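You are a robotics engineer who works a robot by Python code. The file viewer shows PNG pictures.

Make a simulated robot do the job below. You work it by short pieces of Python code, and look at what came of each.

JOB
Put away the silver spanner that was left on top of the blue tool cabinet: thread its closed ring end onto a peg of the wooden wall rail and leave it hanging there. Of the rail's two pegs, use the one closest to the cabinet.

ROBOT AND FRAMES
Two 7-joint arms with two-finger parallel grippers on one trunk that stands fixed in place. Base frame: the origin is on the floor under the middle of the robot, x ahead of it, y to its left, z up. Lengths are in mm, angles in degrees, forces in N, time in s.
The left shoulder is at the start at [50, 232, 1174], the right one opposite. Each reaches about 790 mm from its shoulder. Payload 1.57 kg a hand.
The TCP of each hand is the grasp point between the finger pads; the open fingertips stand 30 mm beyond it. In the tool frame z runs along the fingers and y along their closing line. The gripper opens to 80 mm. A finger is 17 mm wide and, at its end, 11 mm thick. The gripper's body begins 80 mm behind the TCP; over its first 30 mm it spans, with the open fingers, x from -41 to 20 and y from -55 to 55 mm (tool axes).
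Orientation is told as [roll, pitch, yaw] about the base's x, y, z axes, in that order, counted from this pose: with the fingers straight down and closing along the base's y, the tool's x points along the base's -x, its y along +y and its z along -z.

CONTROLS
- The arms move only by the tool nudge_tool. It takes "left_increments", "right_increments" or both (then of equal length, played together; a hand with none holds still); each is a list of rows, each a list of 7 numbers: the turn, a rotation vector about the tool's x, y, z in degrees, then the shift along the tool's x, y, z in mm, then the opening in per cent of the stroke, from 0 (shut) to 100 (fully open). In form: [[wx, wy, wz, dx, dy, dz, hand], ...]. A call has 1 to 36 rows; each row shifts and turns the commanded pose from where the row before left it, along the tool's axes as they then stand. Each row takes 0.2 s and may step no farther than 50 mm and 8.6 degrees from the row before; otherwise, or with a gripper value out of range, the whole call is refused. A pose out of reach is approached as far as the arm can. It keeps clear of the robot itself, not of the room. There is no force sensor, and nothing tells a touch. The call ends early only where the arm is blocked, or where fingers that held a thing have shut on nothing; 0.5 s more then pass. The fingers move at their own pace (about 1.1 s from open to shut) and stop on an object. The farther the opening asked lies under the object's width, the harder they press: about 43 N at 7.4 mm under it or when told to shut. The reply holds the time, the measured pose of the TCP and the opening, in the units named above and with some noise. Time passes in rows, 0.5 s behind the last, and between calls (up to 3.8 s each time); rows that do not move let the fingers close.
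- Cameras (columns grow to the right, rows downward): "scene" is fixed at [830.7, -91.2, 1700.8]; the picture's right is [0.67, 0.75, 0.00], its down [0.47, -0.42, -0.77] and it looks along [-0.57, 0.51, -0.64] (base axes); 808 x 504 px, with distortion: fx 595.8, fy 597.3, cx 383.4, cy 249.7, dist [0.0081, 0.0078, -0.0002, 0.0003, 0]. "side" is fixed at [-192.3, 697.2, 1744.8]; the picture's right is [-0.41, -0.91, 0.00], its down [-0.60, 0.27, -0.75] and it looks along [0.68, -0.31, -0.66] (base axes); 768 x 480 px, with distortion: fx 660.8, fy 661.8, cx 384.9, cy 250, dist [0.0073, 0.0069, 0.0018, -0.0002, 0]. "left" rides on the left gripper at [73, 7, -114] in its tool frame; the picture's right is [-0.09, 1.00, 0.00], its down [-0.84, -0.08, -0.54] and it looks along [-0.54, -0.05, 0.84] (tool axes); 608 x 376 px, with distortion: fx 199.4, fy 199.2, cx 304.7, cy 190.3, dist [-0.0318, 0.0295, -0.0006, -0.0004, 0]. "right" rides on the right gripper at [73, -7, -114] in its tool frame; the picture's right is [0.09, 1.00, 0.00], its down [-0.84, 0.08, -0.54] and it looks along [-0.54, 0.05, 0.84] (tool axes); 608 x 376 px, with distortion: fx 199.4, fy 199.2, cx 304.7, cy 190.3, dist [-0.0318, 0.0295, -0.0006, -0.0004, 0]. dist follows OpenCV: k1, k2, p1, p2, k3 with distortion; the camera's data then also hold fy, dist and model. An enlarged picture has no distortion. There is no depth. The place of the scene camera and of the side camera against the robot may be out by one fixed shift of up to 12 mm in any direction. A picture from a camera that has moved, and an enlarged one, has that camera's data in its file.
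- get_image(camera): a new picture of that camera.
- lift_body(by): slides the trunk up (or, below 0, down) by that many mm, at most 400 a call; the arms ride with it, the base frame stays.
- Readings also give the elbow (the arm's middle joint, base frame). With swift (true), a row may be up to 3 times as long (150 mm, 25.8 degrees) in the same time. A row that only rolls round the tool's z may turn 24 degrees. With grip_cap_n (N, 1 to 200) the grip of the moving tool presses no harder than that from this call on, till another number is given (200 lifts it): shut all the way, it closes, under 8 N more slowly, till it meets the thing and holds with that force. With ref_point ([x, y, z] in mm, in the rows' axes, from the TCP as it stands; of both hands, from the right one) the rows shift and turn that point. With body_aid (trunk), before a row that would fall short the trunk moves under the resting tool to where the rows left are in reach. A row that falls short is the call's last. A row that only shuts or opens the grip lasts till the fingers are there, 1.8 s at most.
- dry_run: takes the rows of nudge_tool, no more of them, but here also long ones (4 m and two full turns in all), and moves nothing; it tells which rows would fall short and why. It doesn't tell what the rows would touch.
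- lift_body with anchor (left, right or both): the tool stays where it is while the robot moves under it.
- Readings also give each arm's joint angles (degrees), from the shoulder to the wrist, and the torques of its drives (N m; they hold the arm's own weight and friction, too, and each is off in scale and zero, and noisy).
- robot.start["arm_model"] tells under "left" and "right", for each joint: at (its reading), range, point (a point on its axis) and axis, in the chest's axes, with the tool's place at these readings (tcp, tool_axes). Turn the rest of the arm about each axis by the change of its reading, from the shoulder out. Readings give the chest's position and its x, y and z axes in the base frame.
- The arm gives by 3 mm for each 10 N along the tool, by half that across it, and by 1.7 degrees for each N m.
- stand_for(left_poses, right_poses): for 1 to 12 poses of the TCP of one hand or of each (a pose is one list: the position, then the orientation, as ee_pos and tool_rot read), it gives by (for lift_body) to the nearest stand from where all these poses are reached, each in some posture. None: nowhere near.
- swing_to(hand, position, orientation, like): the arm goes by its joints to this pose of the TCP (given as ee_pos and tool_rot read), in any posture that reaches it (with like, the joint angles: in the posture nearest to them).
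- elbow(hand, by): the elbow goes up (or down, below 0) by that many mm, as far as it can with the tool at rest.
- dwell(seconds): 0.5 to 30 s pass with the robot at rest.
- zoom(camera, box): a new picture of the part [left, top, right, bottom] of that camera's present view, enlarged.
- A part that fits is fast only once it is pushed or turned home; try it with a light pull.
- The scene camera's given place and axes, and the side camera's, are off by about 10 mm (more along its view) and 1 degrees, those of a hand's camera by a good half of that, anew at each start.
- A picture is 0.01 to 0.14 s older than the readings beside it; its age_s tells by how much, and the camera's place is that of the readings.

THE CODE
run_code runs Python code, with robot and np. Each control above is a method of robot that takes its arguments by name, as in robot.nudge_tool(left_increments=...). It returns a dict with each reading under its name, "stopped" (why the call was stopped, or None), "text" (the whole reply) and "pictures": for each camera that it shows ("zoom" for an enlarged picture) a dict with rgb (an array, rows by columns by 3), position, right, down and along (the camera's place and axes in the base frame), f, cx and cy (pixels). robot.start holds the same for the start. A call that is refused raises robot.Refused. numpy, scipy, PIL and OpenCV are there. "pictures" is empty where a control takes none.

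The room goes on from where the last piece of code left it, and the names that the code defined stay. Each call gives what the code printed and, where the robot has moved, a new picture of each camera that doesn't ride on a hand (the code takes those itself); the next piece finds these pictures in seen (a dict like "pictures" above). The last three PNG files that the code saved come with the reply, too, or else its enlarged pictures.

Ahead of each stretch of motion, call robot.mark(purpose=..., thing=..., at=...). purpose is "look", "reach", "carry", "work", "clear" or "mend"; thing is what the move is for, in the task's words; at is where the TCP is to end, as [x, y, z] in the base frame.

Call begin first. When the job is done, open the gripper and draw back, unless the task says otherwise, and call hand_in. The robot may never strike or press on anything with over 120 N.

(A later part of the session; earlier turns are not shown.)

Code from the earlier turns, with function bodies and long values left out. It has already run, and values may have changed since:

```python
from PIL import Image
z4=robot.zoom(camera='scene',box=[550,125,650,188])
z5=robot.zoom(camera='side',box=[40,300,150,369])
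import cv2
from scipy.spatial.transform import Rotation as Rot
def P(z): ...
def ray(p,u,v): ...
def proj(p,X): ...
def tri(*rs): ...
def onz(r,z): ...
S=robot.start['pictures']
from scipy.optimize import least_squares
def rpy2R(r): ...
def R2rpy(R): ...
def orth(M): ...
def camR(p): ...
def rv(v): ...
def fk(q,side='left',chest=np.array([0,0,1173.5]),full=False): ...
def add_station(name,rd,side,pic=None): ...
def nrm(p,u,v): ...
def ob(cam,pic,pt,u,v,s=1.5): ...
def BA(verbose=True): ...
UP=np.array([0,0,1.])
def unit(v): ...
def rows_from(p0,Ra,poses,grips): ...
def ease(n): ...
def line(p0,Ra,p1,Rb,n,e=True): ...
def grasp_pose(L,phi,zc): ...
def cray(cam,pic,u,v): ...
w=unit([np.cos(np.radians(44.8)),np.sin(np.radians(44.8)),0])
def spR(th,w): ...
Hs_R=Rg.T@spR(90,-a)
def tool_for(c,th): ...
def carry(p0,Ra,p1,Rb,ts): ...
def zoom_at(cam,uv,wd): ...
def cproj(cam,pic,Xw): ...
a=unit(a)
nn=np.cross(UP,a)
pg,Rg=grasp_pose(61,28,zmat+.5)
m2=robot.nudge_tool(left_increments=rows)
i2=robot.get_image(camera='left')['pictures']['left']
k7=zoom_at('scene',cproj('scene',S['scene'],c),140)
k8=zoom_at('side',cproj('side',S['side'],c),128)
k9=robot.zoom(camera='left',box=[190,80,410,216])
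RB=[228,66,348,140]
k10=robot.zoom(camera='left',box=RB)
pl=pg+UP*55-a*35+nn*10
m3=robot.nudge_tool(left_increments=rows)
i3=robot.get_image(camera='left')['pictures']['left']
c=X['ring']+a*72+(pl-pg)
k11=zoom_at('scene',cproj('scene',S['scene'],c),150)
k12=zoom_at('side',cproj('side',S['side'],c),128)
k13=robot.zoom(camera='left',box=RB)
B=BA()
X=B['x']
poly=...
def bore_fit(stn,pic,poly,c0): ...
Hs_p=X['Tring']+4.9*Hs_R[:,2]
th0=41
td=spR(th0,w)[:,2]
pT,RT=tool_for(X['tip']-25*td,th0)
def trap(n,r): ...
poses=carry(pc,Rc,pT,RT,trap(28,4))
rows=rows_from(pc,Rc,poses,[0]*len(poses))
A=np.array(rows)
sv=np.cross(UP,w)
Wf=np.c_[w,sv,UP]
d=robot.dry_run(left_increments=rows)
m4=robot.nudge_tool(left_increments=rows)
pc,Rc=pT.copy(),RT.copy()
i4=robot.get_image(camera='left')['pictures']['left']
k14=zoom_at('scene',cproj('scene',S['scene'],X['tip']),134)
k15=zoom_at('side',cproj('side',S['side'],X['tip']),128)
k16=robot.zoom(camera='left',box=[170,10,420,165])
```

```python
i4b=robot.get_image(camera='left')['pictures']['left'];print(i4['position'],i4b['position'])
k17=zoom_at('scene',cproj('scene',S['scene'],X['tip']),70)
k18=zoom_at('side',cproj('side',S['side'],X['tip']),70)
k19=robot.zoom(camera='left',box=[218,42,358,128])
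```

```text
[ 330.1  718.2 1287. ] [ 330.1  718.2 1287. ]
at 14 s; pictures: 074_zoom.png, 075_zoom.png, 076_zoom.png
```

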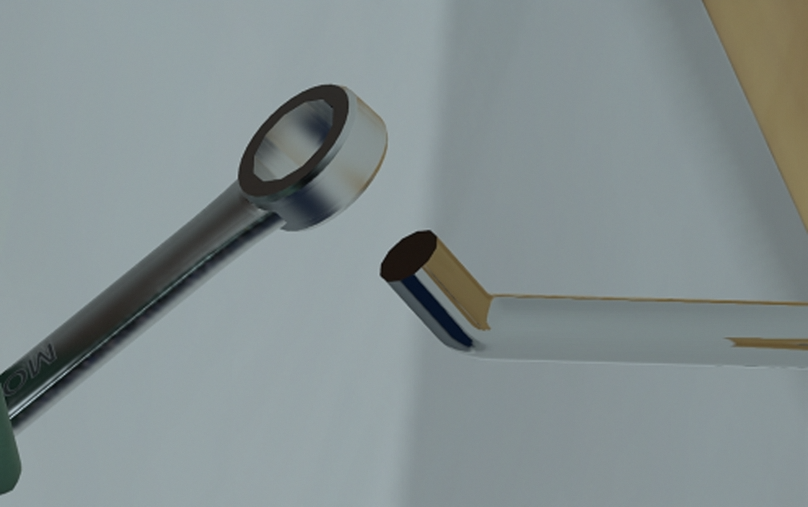

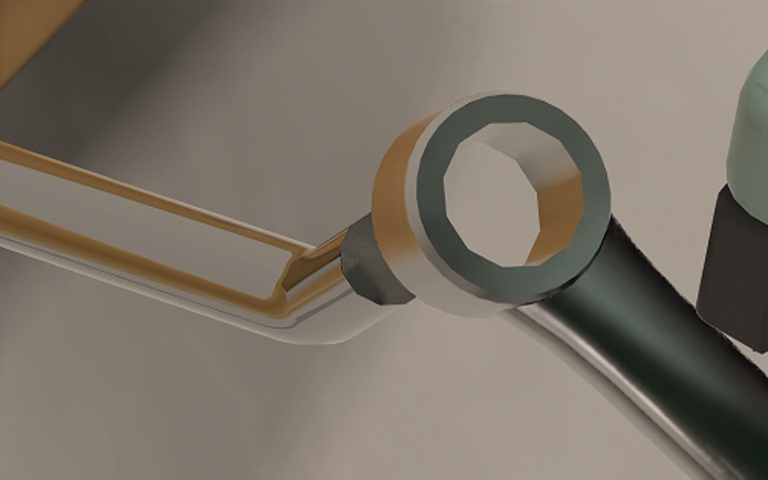

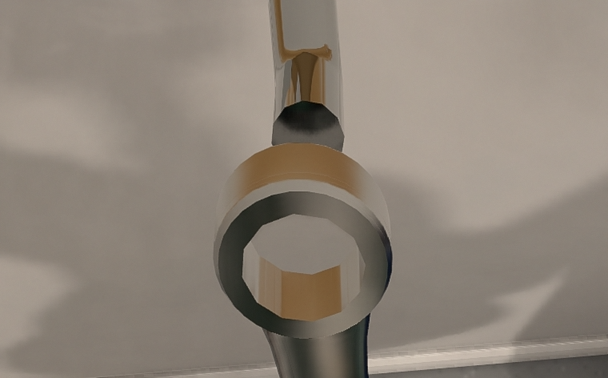

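```python
print('earlier',Wf.T@tri(cray('scene',k14,347,194),cray('side',k15,454.5,213))[0])
rt,e=tri(cray('scene',k17,294,141),cray('side',k18,514,195));print('now',Wf.T@rt,e)
print('tip',Wf.T@tri(cray('scene',k17,409,256),cray('side',z5,580,342))[0])
add_station('L4',m4,'left',i4b)
ob('scene',k17,('T','L4','ring4'),294,141);ob('side',k18,('T','L4','ring4'),514,195);ob('L4',k19,('T','L4','ring4'),302,270)
ob('scene',k17,'tip',409,256);ob('L4',k19,'tip',308,132.5,2)
ob('scene',k14,('T','L4','n13'),37,453,3)
B=BA();X=B['x']
p4,R4=B['st']['L4'];print(p4,R2rpy(R4))
Fs=spR(41,w);print('ring top rel tip, spanner axes',Fs.T@(p4+R4@X['Tring4']-X['tip']))
# peg fit from silhouettes
sil_h=[('scene',k17,(520,295)),('scene',k17,(800,303.5)),('scene',k17,(520,359.5)),('scene',k17,(800,368)),('scene',z4,(520,241)),('scene',z4,(520,287)),
 ('side',k18,(20,147)),('side',k18,(300,242)),('side',k18,(20,254)),('side',k18,(280,339)),('side',z5,(160,207)),('side',z5,(160,274)),
 ('L4',k19,(270,10)),('L4',k19,(337,10)),('L4',k16,(262,5)),('L4',k16,(301,5))]
sil_t=[('scene',k17,(450,249)),('scene',k17,(485,286)),('scene',k17,(395,291)),('scene',k17,(435,335)),('side',k18,(325,241)),('side',k18,(370,325)),('L4',k19,(274,95)),('L4',k19,(342.5,95))]
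def lld(o,d,p,e): n=unit(np.cross(d,e));return abs((p-o)@n)
def pres(x):
    ww=np.array([np.cos(np.radians(x[0])),np.sin(np.radians(x[0])),0]);t=spR(x[1],ww)[:,2];b=X['tip']+x[2]*t;h=spR(x[4],ww)[:,2]
    return [lld(*cray(c,p,*uv),b,h)-x[3] for c,p,uv in sil_h]+[lld(*cray(c,p,*uv),b,t)-x[3] for c,p,uv in sil_t]
o=least_squares(pres,[44.8,41,17.7,4.7,0]);print('yaw,angle,len,r,slope',o.x,o.fun)
```

```text
earlier [ 765.99  283.48 1181.56]
now [ 766.    283.38 1181.54] [0.2, 0.2]
tip [ 786.97  283.14 1162.56]
L4 read/cam [array([ 306.3,  704. , 1153.9]), array([ 306.12,  704.6 , 1154.28])] fk [ 306.55  703.44 1152.43]
scene [-21.29  -9.43   6.78  -0.86   0.62   0.16] +- [2.73 1.55 1.52 0.13 0.16 0.08]
side [-7.17 -2.84 -7.43  0.02  0.52 -0.32] +- [1.65 1.93 1.85 0.1  0.11 0.07]
left [ 2.82  2.81 -3.24  0.32  0.49 -0.29] +- [0.36 0.38 0.85 0.13 0.12 0.11]
right [-4.78 -3.19  0.52 -0.53 -0.07  0.02] +- [0.48 0.39 0.93 0.15 0.12 0.11]
L0 [ 0.26  0.63 -0.1  -0.02  0.01 -0.04] +- [0.57 0.59 0.59 0.09 0.09 0.08]
R0 [ 0.03 -0.56  0.06 -0.04 -0.01  0.  ] +- [0.68 0.66 0.68 0.09 0.1  0.09]
L1 [-0.7  -0.26 -0.29  0.    0.01  0.03] +- [0.51 0.46 0.52 0.09 0.09 0.09]
L2 [-0.2   0.25  0.32 -0.   -0.    0.  ] +- [0.51 0.49 0.53 0.1  0.1  0.1 ]
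L3 [ 0.67  0.28  0.19 -0.    0.   -0.  ] +- [0.49 0.46 0.5  0.1  0.1  0.1 ]
L4 [ 0.07 -0.26 -0.17  0.01 -0.03  0.01] +- [0.63 0.63 0.71 0.1  0.1  0.1 ]
bend [ 368.04  765.57 1150.96] +- [1.   0.91 1.27]
cB [664.32 568.66 970.01] +- [0.68 0.7  0.89]
cF [350.44 255.4  970.02] +- [0.66 0.59 0.91]
card1 [800.2   43.04 960.09] +- [1.59 0.97 1.2 ]
card2 [893.08 -43.53 960.1 ] +- [1.96 1.18 1.21]
jawA [727.95 474.85 965.86] +- [0.81 0.75 0.96]
jawB [737.94 463.66 965.87] +- [0.82 0.75 0.97]
mB [664.84 567.73 959.85] +- [0.7  0.94 1.03]
n13 [698.54 445.93 966.17] +- [0.73 0.61 0.92]
ring [592.56 391.43 969.72] +- [0.6  0.49 0.89]
root [ 425.2   821.95 1150.77] +- [0.99 0.95 1.25]
screw [ 496.12  751.01 1150.21] +- [0.87 0.93 1.08]
tip [ 359.04  755.87 1162.65] +- [0.65 0.7  1.  ]
txt [652.86 422.48 966.62] +- [0.69 0.59 0.92]
Tn13 [-44.79   0.04  52.44] +- [0.32 0.36 0.85]
Tring [58.96  0.17 -6.2 ] +- [0.2  0.19 0.82]
Tring4 [59.23  0.11 -6.69] +- [0.27 0.25 1.11]
fing [-0.28  0.84  0.02] +- [0.1  0.11 0.66]
rms 0.3182151998092614
[ 306.28  704.04 1153.92] [  -0.14   21.23 -135.04]
ring top rel tip, spanner axes [ -0.42   0.42 -28.43]
yaw,angle,len,r,slope [44.83 44.56 17.13  4.94 -0.12] [ 0.02 -0.09 -0.18 -0.08  0.13 -0.06 -0.03 -0.04  0.37 -0.04  0.13  0.24 -0.19 -0.02 -0.45  0.35  0.05  0.21 -0.01  0.01 -0.2   0.06 -0.16  0.01]
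at 14 s; pictures: none, as the robot has not moved
```

```python
TA,TL,PR=44.7,17.1,4.9
tdir=spR(TA,w)[:,2];TIP=X['tip'].copy();BEND=TIP+TL*tdir
def ring_path(s,a_=6.3,b_=11):
    # quadratic fillet of half-length a_, angle blends over +-b_
    if s<=-a_: c=BEND+s*tdir
    elif s>=a_: c=BEND+s*w
    else:
        t=(s+a_)/(2*a_);c=BEND-(1-t)**2*a_*tdir+t*t*a_*w
    t=np.clip((s+b_)/(2*b_),0,1);return c,TA*(1-t*t*(3-2*t))
def seg(q,A_,B_):
    d=B_-A_;t=np.clip((q-A_)@d/(d@d),0,1);return np.linalg.norm(q-A_-t[:,None]*d,axis=1)
def clearance(c,F):
    an=np.radians(np.arange(0,360,10));q=np.vstack([c+7.15*(np.outer(np.cos(an),F[:,0])+np.outer(np.sin(an),F[:,1]))+z*F[:,2] for z in np.linspace(-4.9,4.9,11)])
    return min(seg(q,TIP,BEND).min(),seg(q,BEND,BEND+80*w).min())-PR
for a_,b_ in[(6.3,8),(6.3,11),(6.3,14),(7,11),(7,14)]:
    print(a_,b_,np.array([clearance(ring_path(s,a_,b_)[0],spR(ring_path(s,a_,b_)[1],w)) for s in range(-14,15,2)]))
Hs_p=X['Tring4']+4.9*Hs_R[:,2]
c0=p4+R4@Hs_p;F0=R4@Hs_R
c1,t1=ring_path(-11)
s0=(c0-BEND)@tdir;off=c0-(BEND+s0*tdir);print(s0,off)
wv=Rot.from_matrix(F0.T@spR(TA,w)).as_rotvec()
poses=[]
for t in ease(10):
    k=min(1,t/.5);c=BEND+(s0+(-11-s0)*t)*tdir+off*(1-k);R=F0@Rot.from_rotvec(wv*k).as_matrix()@Hs_R.T;poses.append((c-R@Hs_p,R))
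rows=rows_from(p4,R4,poses,[0]*10);print(np.array(rows))
d=robot.dry_run(left_increments=rows);print(d['text']);assert 'every row' in d['text']
robot.mark(purpose='carry',thing='silver spanner, ring onto the peg closest to the cabinet',at=[float(v) for v in poses[-1][0]])
m5=robot.nudge_tool(left_increments=rows);print(m5['text'][:300],poses[-1][0],R2rpy(poses[-1][1]),m5['chest position'])
pc,Rc=poses[-1]
i5=robot.get_image(camera='left')['pictures']['left']
k20=zoom_at('scene',cproj('scene',S['scene'],X['tip']),70)
k21=zoom_at('side',cproj('side',S['side'],X['tip']),70)
k22=robot.zoom(camera='left',box=[218,42,358,128])
top=pc+Rc@X['Tring4'];print('expected',cproj('scene',k20,top),cproj('side',k21,top))
```

```text
6.3 8 [2.25 2.25 2.25 2.25 1.24 0.72 0.69 0.96 0.69 0.72 1.24 2.25 2.25 2.25 2.25]
6.3 11 [2.25 2.25 2.23 2.05 1.71 1.25 0.98 0.96 0.98 1.25 1.71 2.05 2.23 2.25 2.25]
6.3 14 [2.25 2.19 2.03 1.77 1.41 1.11 0.95 0.96 0.95 1.11 1.41 1.77 2.03 2.19 2.25]
7 11 [2.25 2.25 2.23 2.05 1.69 1.27 1.01 0.92 1.01 1.27 1.69 2.05 2.23 2.25 2.25]
7 14 [2.25 2.19 2.03 1.77 1.38 1.11 0.97 0.92 0.97 1.11 1.38 1.77 2.03 2.19 2.25]
-40.604227645695914 [-0.85 -0.23 -0.77]
[[-0.01 -0.22  0.01  0.38  0.02  0.5   0.  ]
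 [-0.03 -0.6   0.02  1.05  0.05  1.34  0.  ]
 [-0.04 -0.88  0.03  1.59  0.07  1.96  0.  ]
 [-0.05 -1.07  0.04  1.98  0.09  2.35  0.  ]
 [-0.06 -1.16  0.05  2.23  0.09  2.51  0.  ]
 [ 0.    0.    0.    2.06 -0.    3.87  0.  ]
 [ 0.    0.    0.    1.89 -0.    3.55  0.  ]
 [ 0.    0.    0.    1.56  0.    2.93  0.  ]
 [ 0.    0.    0.    1.06 -0.    1.99  0.  ]
 [ 0.    0.    0.    0.39  0.    0.73  0.  ]]
every row is in reach
clock: 16.3
left_ee_pos: [320.4, 717.5, 1137.6]
left_tool_rot: [0.2, 17.2, -135.4]
left_finger_gap: 12.1
left_joint angles: [6.1, 117.4, -18.0, 59.3, -63.7, 78.1, 9.4]
left_joint torques: [4.9, 12.5, 4.43, -2.21, 0.04, -0.37, 0.04]
left_elbow: [56.2, 496.2, 1306.7]
right_ee_pos: [347.4, 11.6, 1333.2 [ 320.86  718.11 1137.8 ] [   0.    17.3 -135.2] [0.3, 0.3, 1171.9]
expected [413.89 260.97] [382.14 260.17]
at 16 s; pictures: scene, side, 080_zoom.png, 081_zoom.png, 082_zoom.png
```

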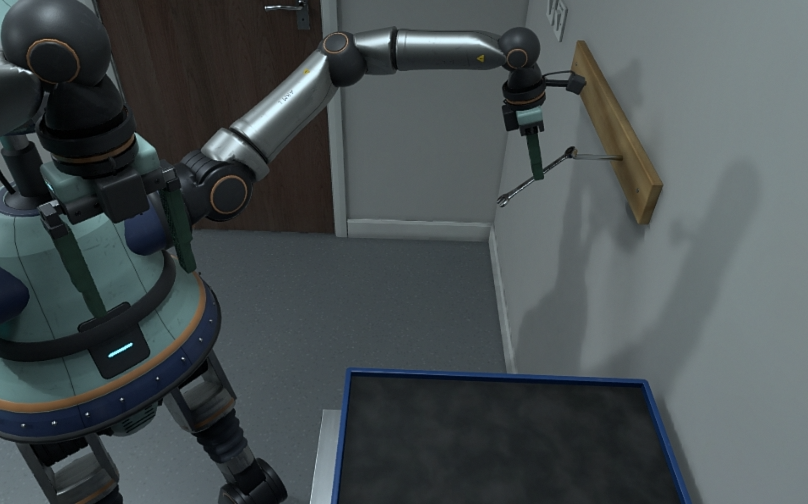

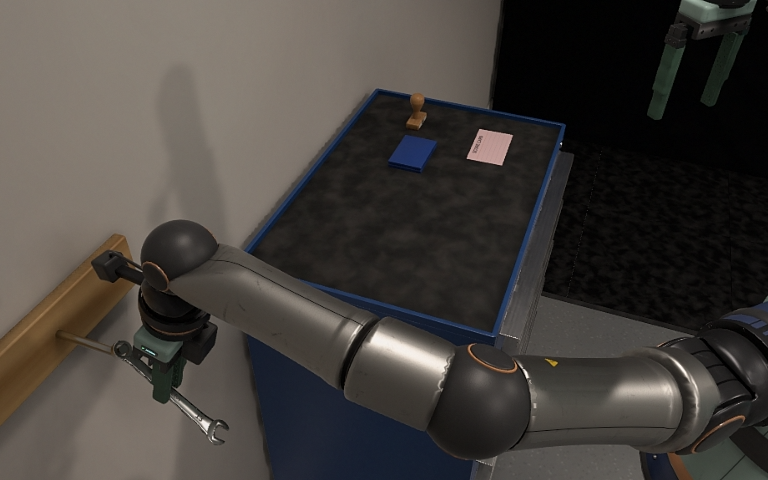

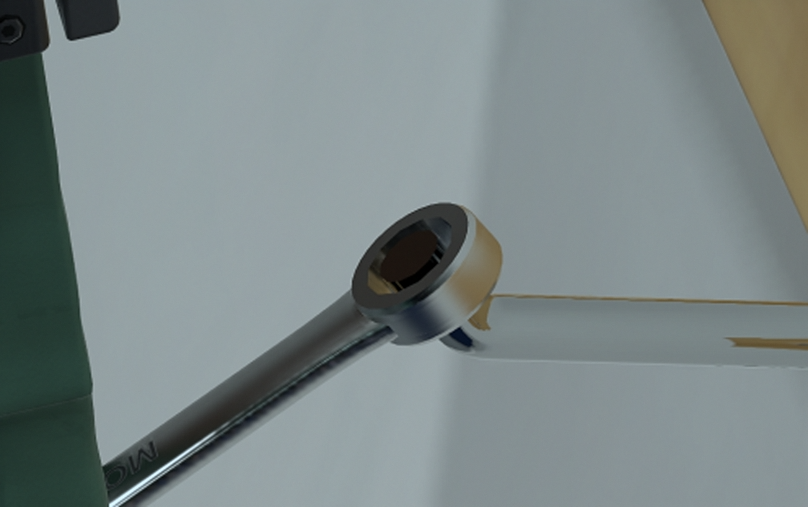

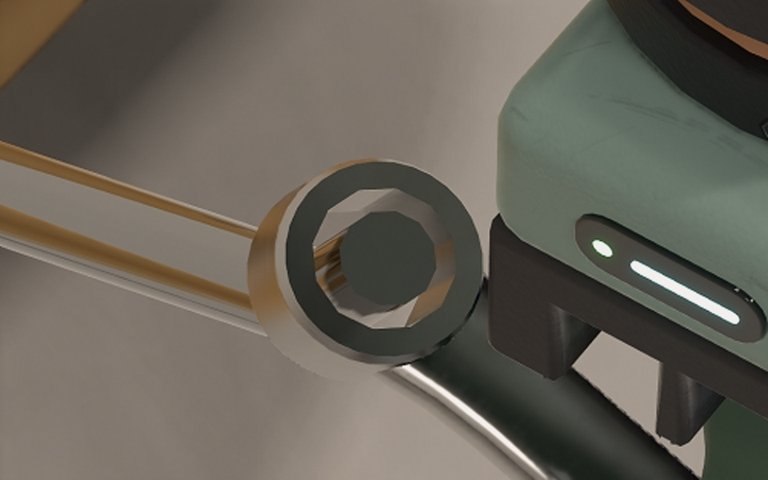

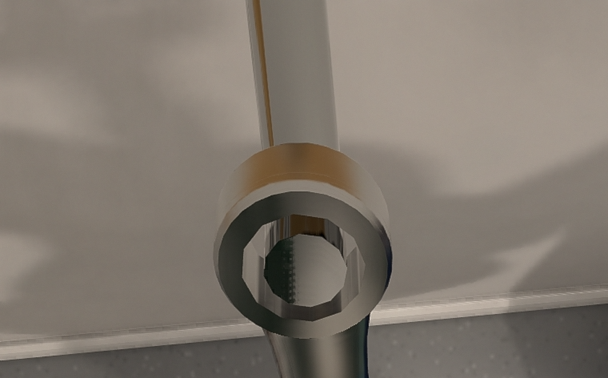

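```python
rt,e=tri(cray('scene',k20,410,256.5),cray('side',k21,384,258.5));err=rt-top;print(Wf.T@err,e)
p5=pc+err;s0=(p5+Rc@Hs_p-BEND)@tdir;print(s0)
ss=list(np.linspace(s0,11,21)[1:])+[12.7,15.5,19.5,24.5,30,35.5,40.5,44.5,47,48]
poses=[tool_for(*ring_path(s,6.5,11.5)) for s in ss]
rows=rows_from(p5,Rc,poses,[0]*len(poses));A=np.array(rows);print(np.linalg.norm(A[:,:3],axis=1).max(),np.linalg.norm(A[:,3:6],axis=1).max())
d=robot.dry_run(left_increments=rows);print(d['text']);assert 'every row' in d['text']
robot.mark(purpose='carry',thing='silver spanner, ring along the peg closest to the cabinet',at=[float(v) for v in poses[-1][0]])
m6=robot.nudge_tool(left_increments=rows);print(m6['stopped'],m6['text'][:300],poses[-1][0],R2rpy(poses[-1][1]),m6['chest position'])
pc,Rc=poses[-1];top=pc+Rc@X['Tring4']
i6=robot.get_image(camera='left')['pictures']['left']
k23=zoom_at('scene',cproj('scene',S['scene'],top-UP*25),134)
k24=zoom_at('side',cproj('side',S['side'],top-UP*25),128)
k25=robot.zoom(camera='left',box=[218,42,358,128])
print('expected',cproj('scene',k23,top),cproj('side',k24,top))
```

```text
[-0.64  0.18  0.69] [0.1, 0.1]
-11.934358951320858
3.339877225973179 5.500000000000011
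every row is in reach
None clock: 22.6
left_ee_pos: [383.6, 778.2, 1096.3]
left_tool_rot: [0.0, 61.8, -135.6]
left_finger_gap: 12.1
left_joint angles: [27.1, 113.5, -50.8, 82.1, -117.7, 19.6, 59.1]
left_joint torques: [3.16, 12.03, 6.08, -2.58, -0.07, -0.53, 0.01]
left_elbow: [13.0, 505.8, 1270.6]
right_ee_pos: [347.5, 11.6,  [ 382.63  779.45 1095.18] [   0.    62.  -135.2] [0.4, 0.2, 1171.9]
expected [427.09 181.4 ] [346.62 165.07]
at 23 s; pictures: scene, side, 087_zoom.png, 088_zoom.png, 089_zoom.png
```

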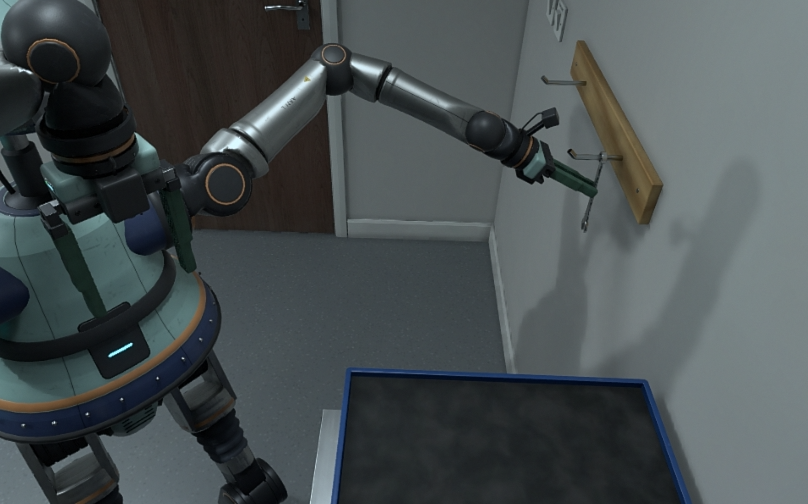

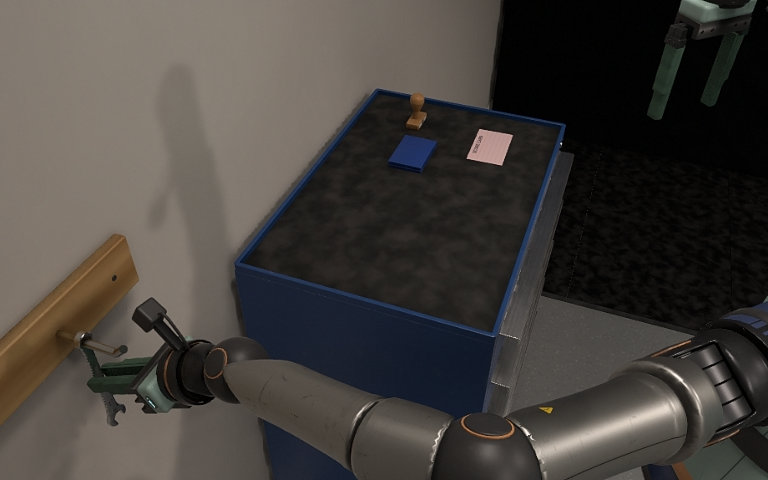

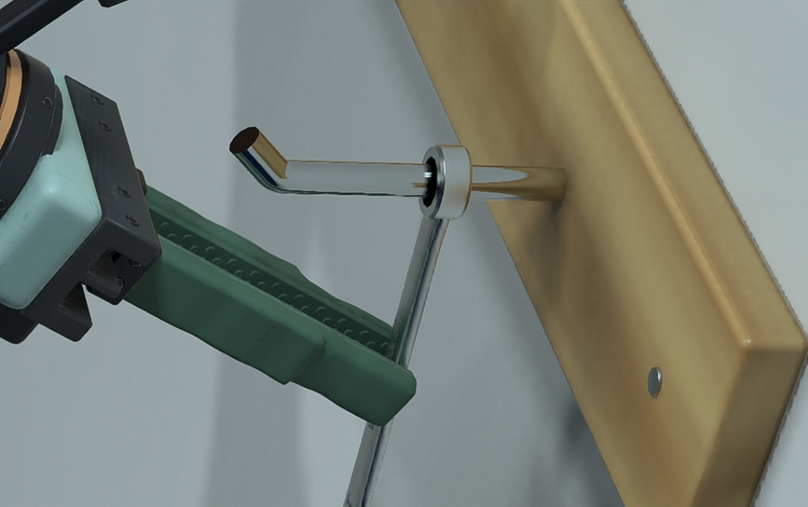

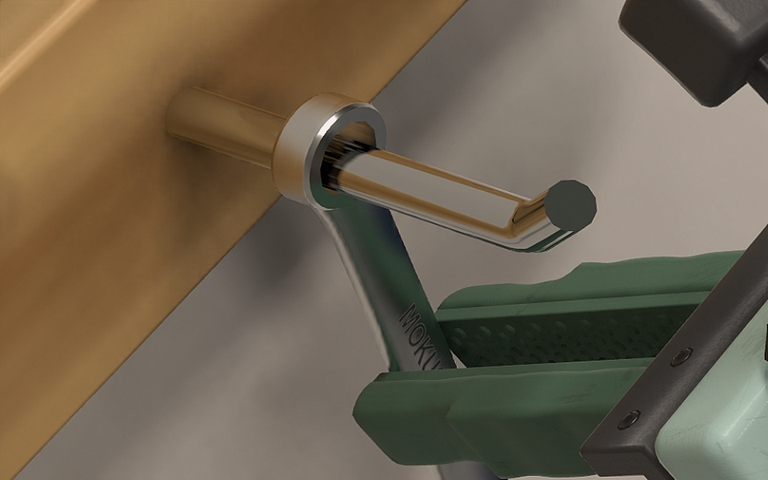

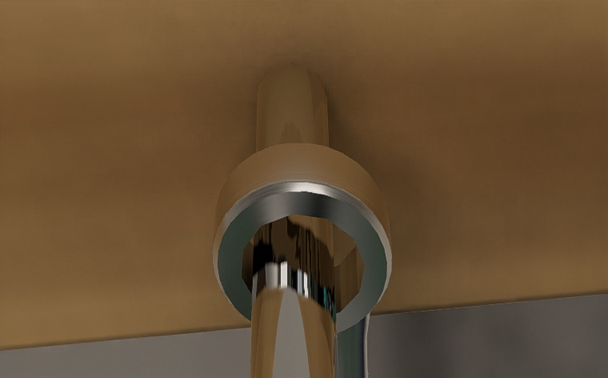

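```python
rt,e=tri(cray('scene',k23,432,182),cray('side',k24,347,157));rel=Wf.T@(rt-BEND);print(rel,e)
dlt=-sv*rel[1]-UP*(rel[2]+2.2);print(dlt);assert np.linalg.norm(dlt)<5
p6=pc+(rt-top);ps=p6+dlt
rows=rows_from(p6,Rc,line(p6,Rc,ps,Rc,2),[0,0])
pe=ps-w*130
back=line(ps,Rc,pe,Rc,10)
rows2=[[0,0,0,0,0,0,50]]+rows_from(ps,Rc,back,[55,62,70,78,86,94,100,100,100,100])
d=robot.dry_run(left_increments=rows+rows2);print(d['text']);assert 'every row' in d['text']
robot.mark(purpose='carry',thing='silver spanner, set on the peg',at=[float(v) for v in ps])
m7=robot.nudge_tool(left_increments=rows);print(m7['stopped'],m7['left_ee_pos'],m7['left_finger_gap'])
robot.mark(purpose='clear',thing='silver spanner',at=[float(v) for v in pe])
m8=robot.nudge_tool(left_increments=rows2);print(m8['stopped'],m8['text'][:300])
k26=zoom_at('scene',cproj('scene',S['scene'],top-UP*70),220)
k27=zoom_at('side',cproj('side',S['side'],top-UP*70),220)
k28=robot.zoom(camera='left',box=[150,70,450,256])
```

```text
[44.   -1.34  0.6 ] [0.1, 0.1]
[-0.95  0.95 -2.8 ]
every row is in reach
None [382.9, 780.4, 1093.5] 12.1
None clock: 26.3
left_ee_pos: [288.4, 687.9, 1092.0]
left_tool_rot: [0.2, 61.8, -135.4]
left_finger_gap: 79.7
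left_joint angles: [53.0, 132.4, -74.2, 115.3, -142.0, 25.8, 81.1]
left_joint torques: [-1.09, 6.35, 5.59, -2.01, -0.14, -0.15, -0.03]
left_elbow: [-96.3, 463.0, 1290.2]
right_ee_pos: [347.4, 11.
at 26 s; pictures: scene, side, 094_zoom.png, 095_zoom.png, 096_zoom.png
```

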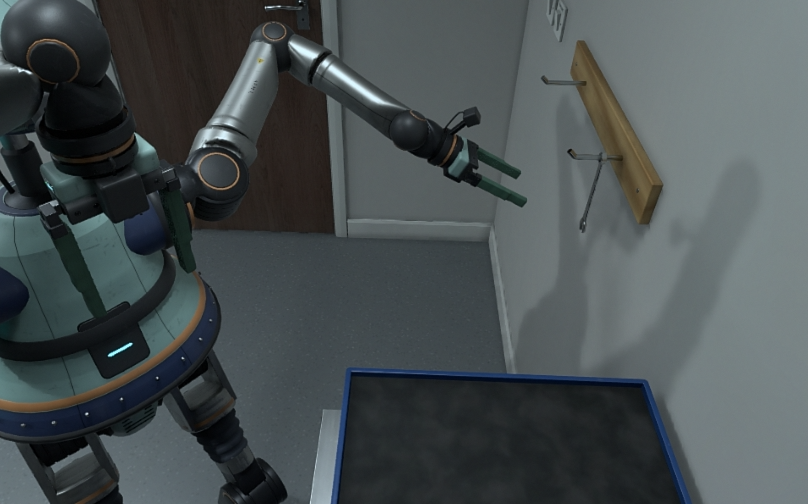

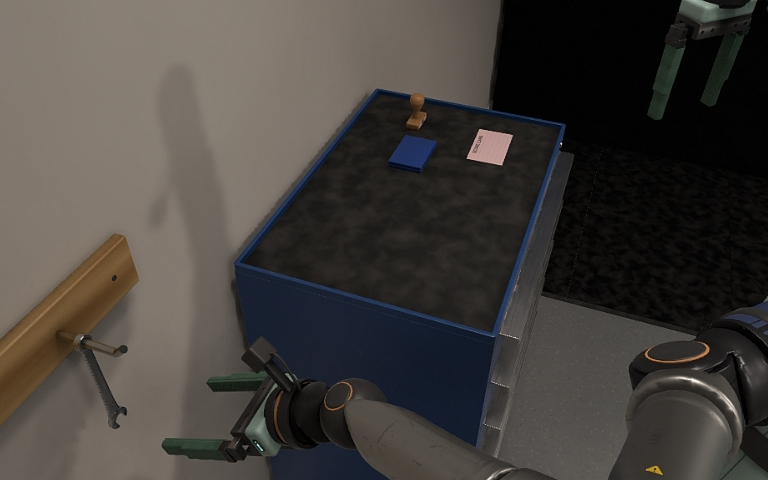

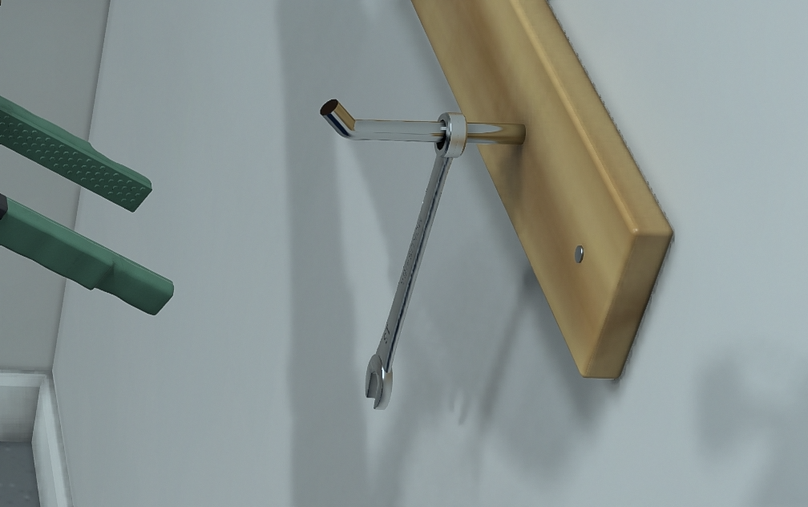

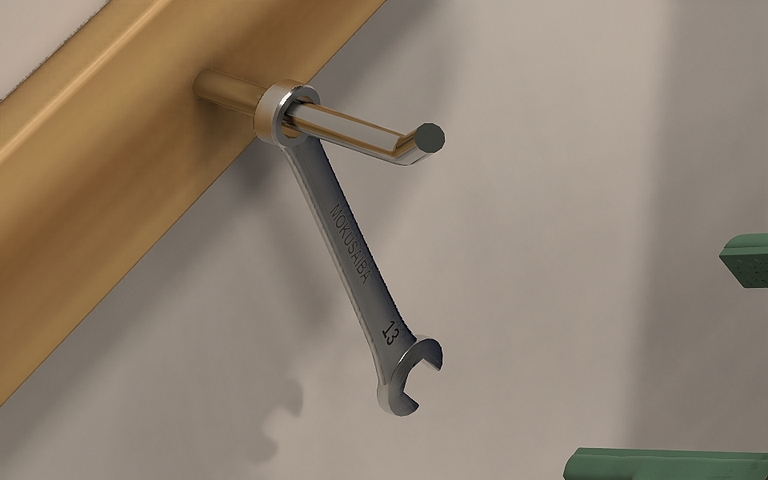

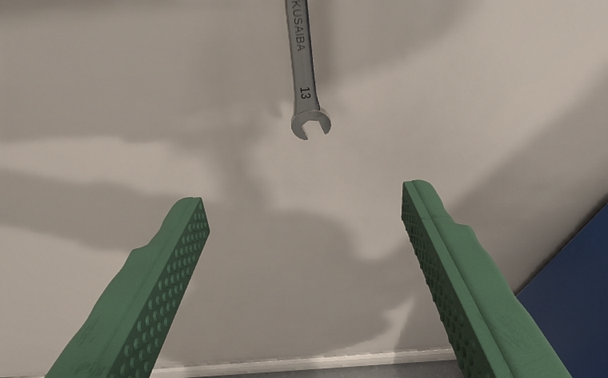

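```python
k29=zoom_at('side',cproj('side',S['side'],top-UP*70),220)
A_=cv2.cvtColor(P(k27)['rgb'],cv2.COLOR_RGB2GRAY);B_=cv2.cvtColor(P(k29)['rgb'],cv2.COLOR_RGB2GRAY)
for nm,(l,t,r,b) in dict(jaw=(370,315,450,420),ring=(250,75,325,150)).items():
    print(nm,cv2.minMaxLoc(cv2.matchTemplate(B_,A_[t:b,l:r],cv2.TM_CCOEFF_NORMED))[1::2],(l,t))
```

```text
jaw (0.999724268913269, (370, 315)) (370, 315)
ring (0.9994199872016907, (250, 75)) (250, 75)
at 26 s; pictures: 098_zoom.png
```

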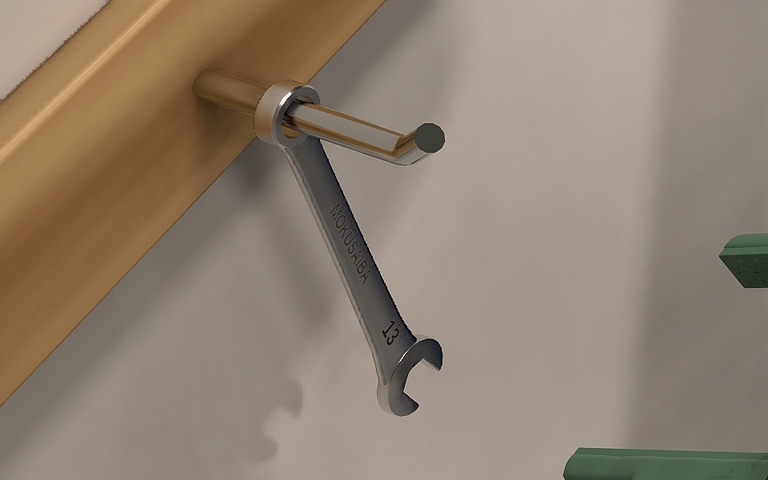

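Request:
hand_in()

```text
Handed in.
```

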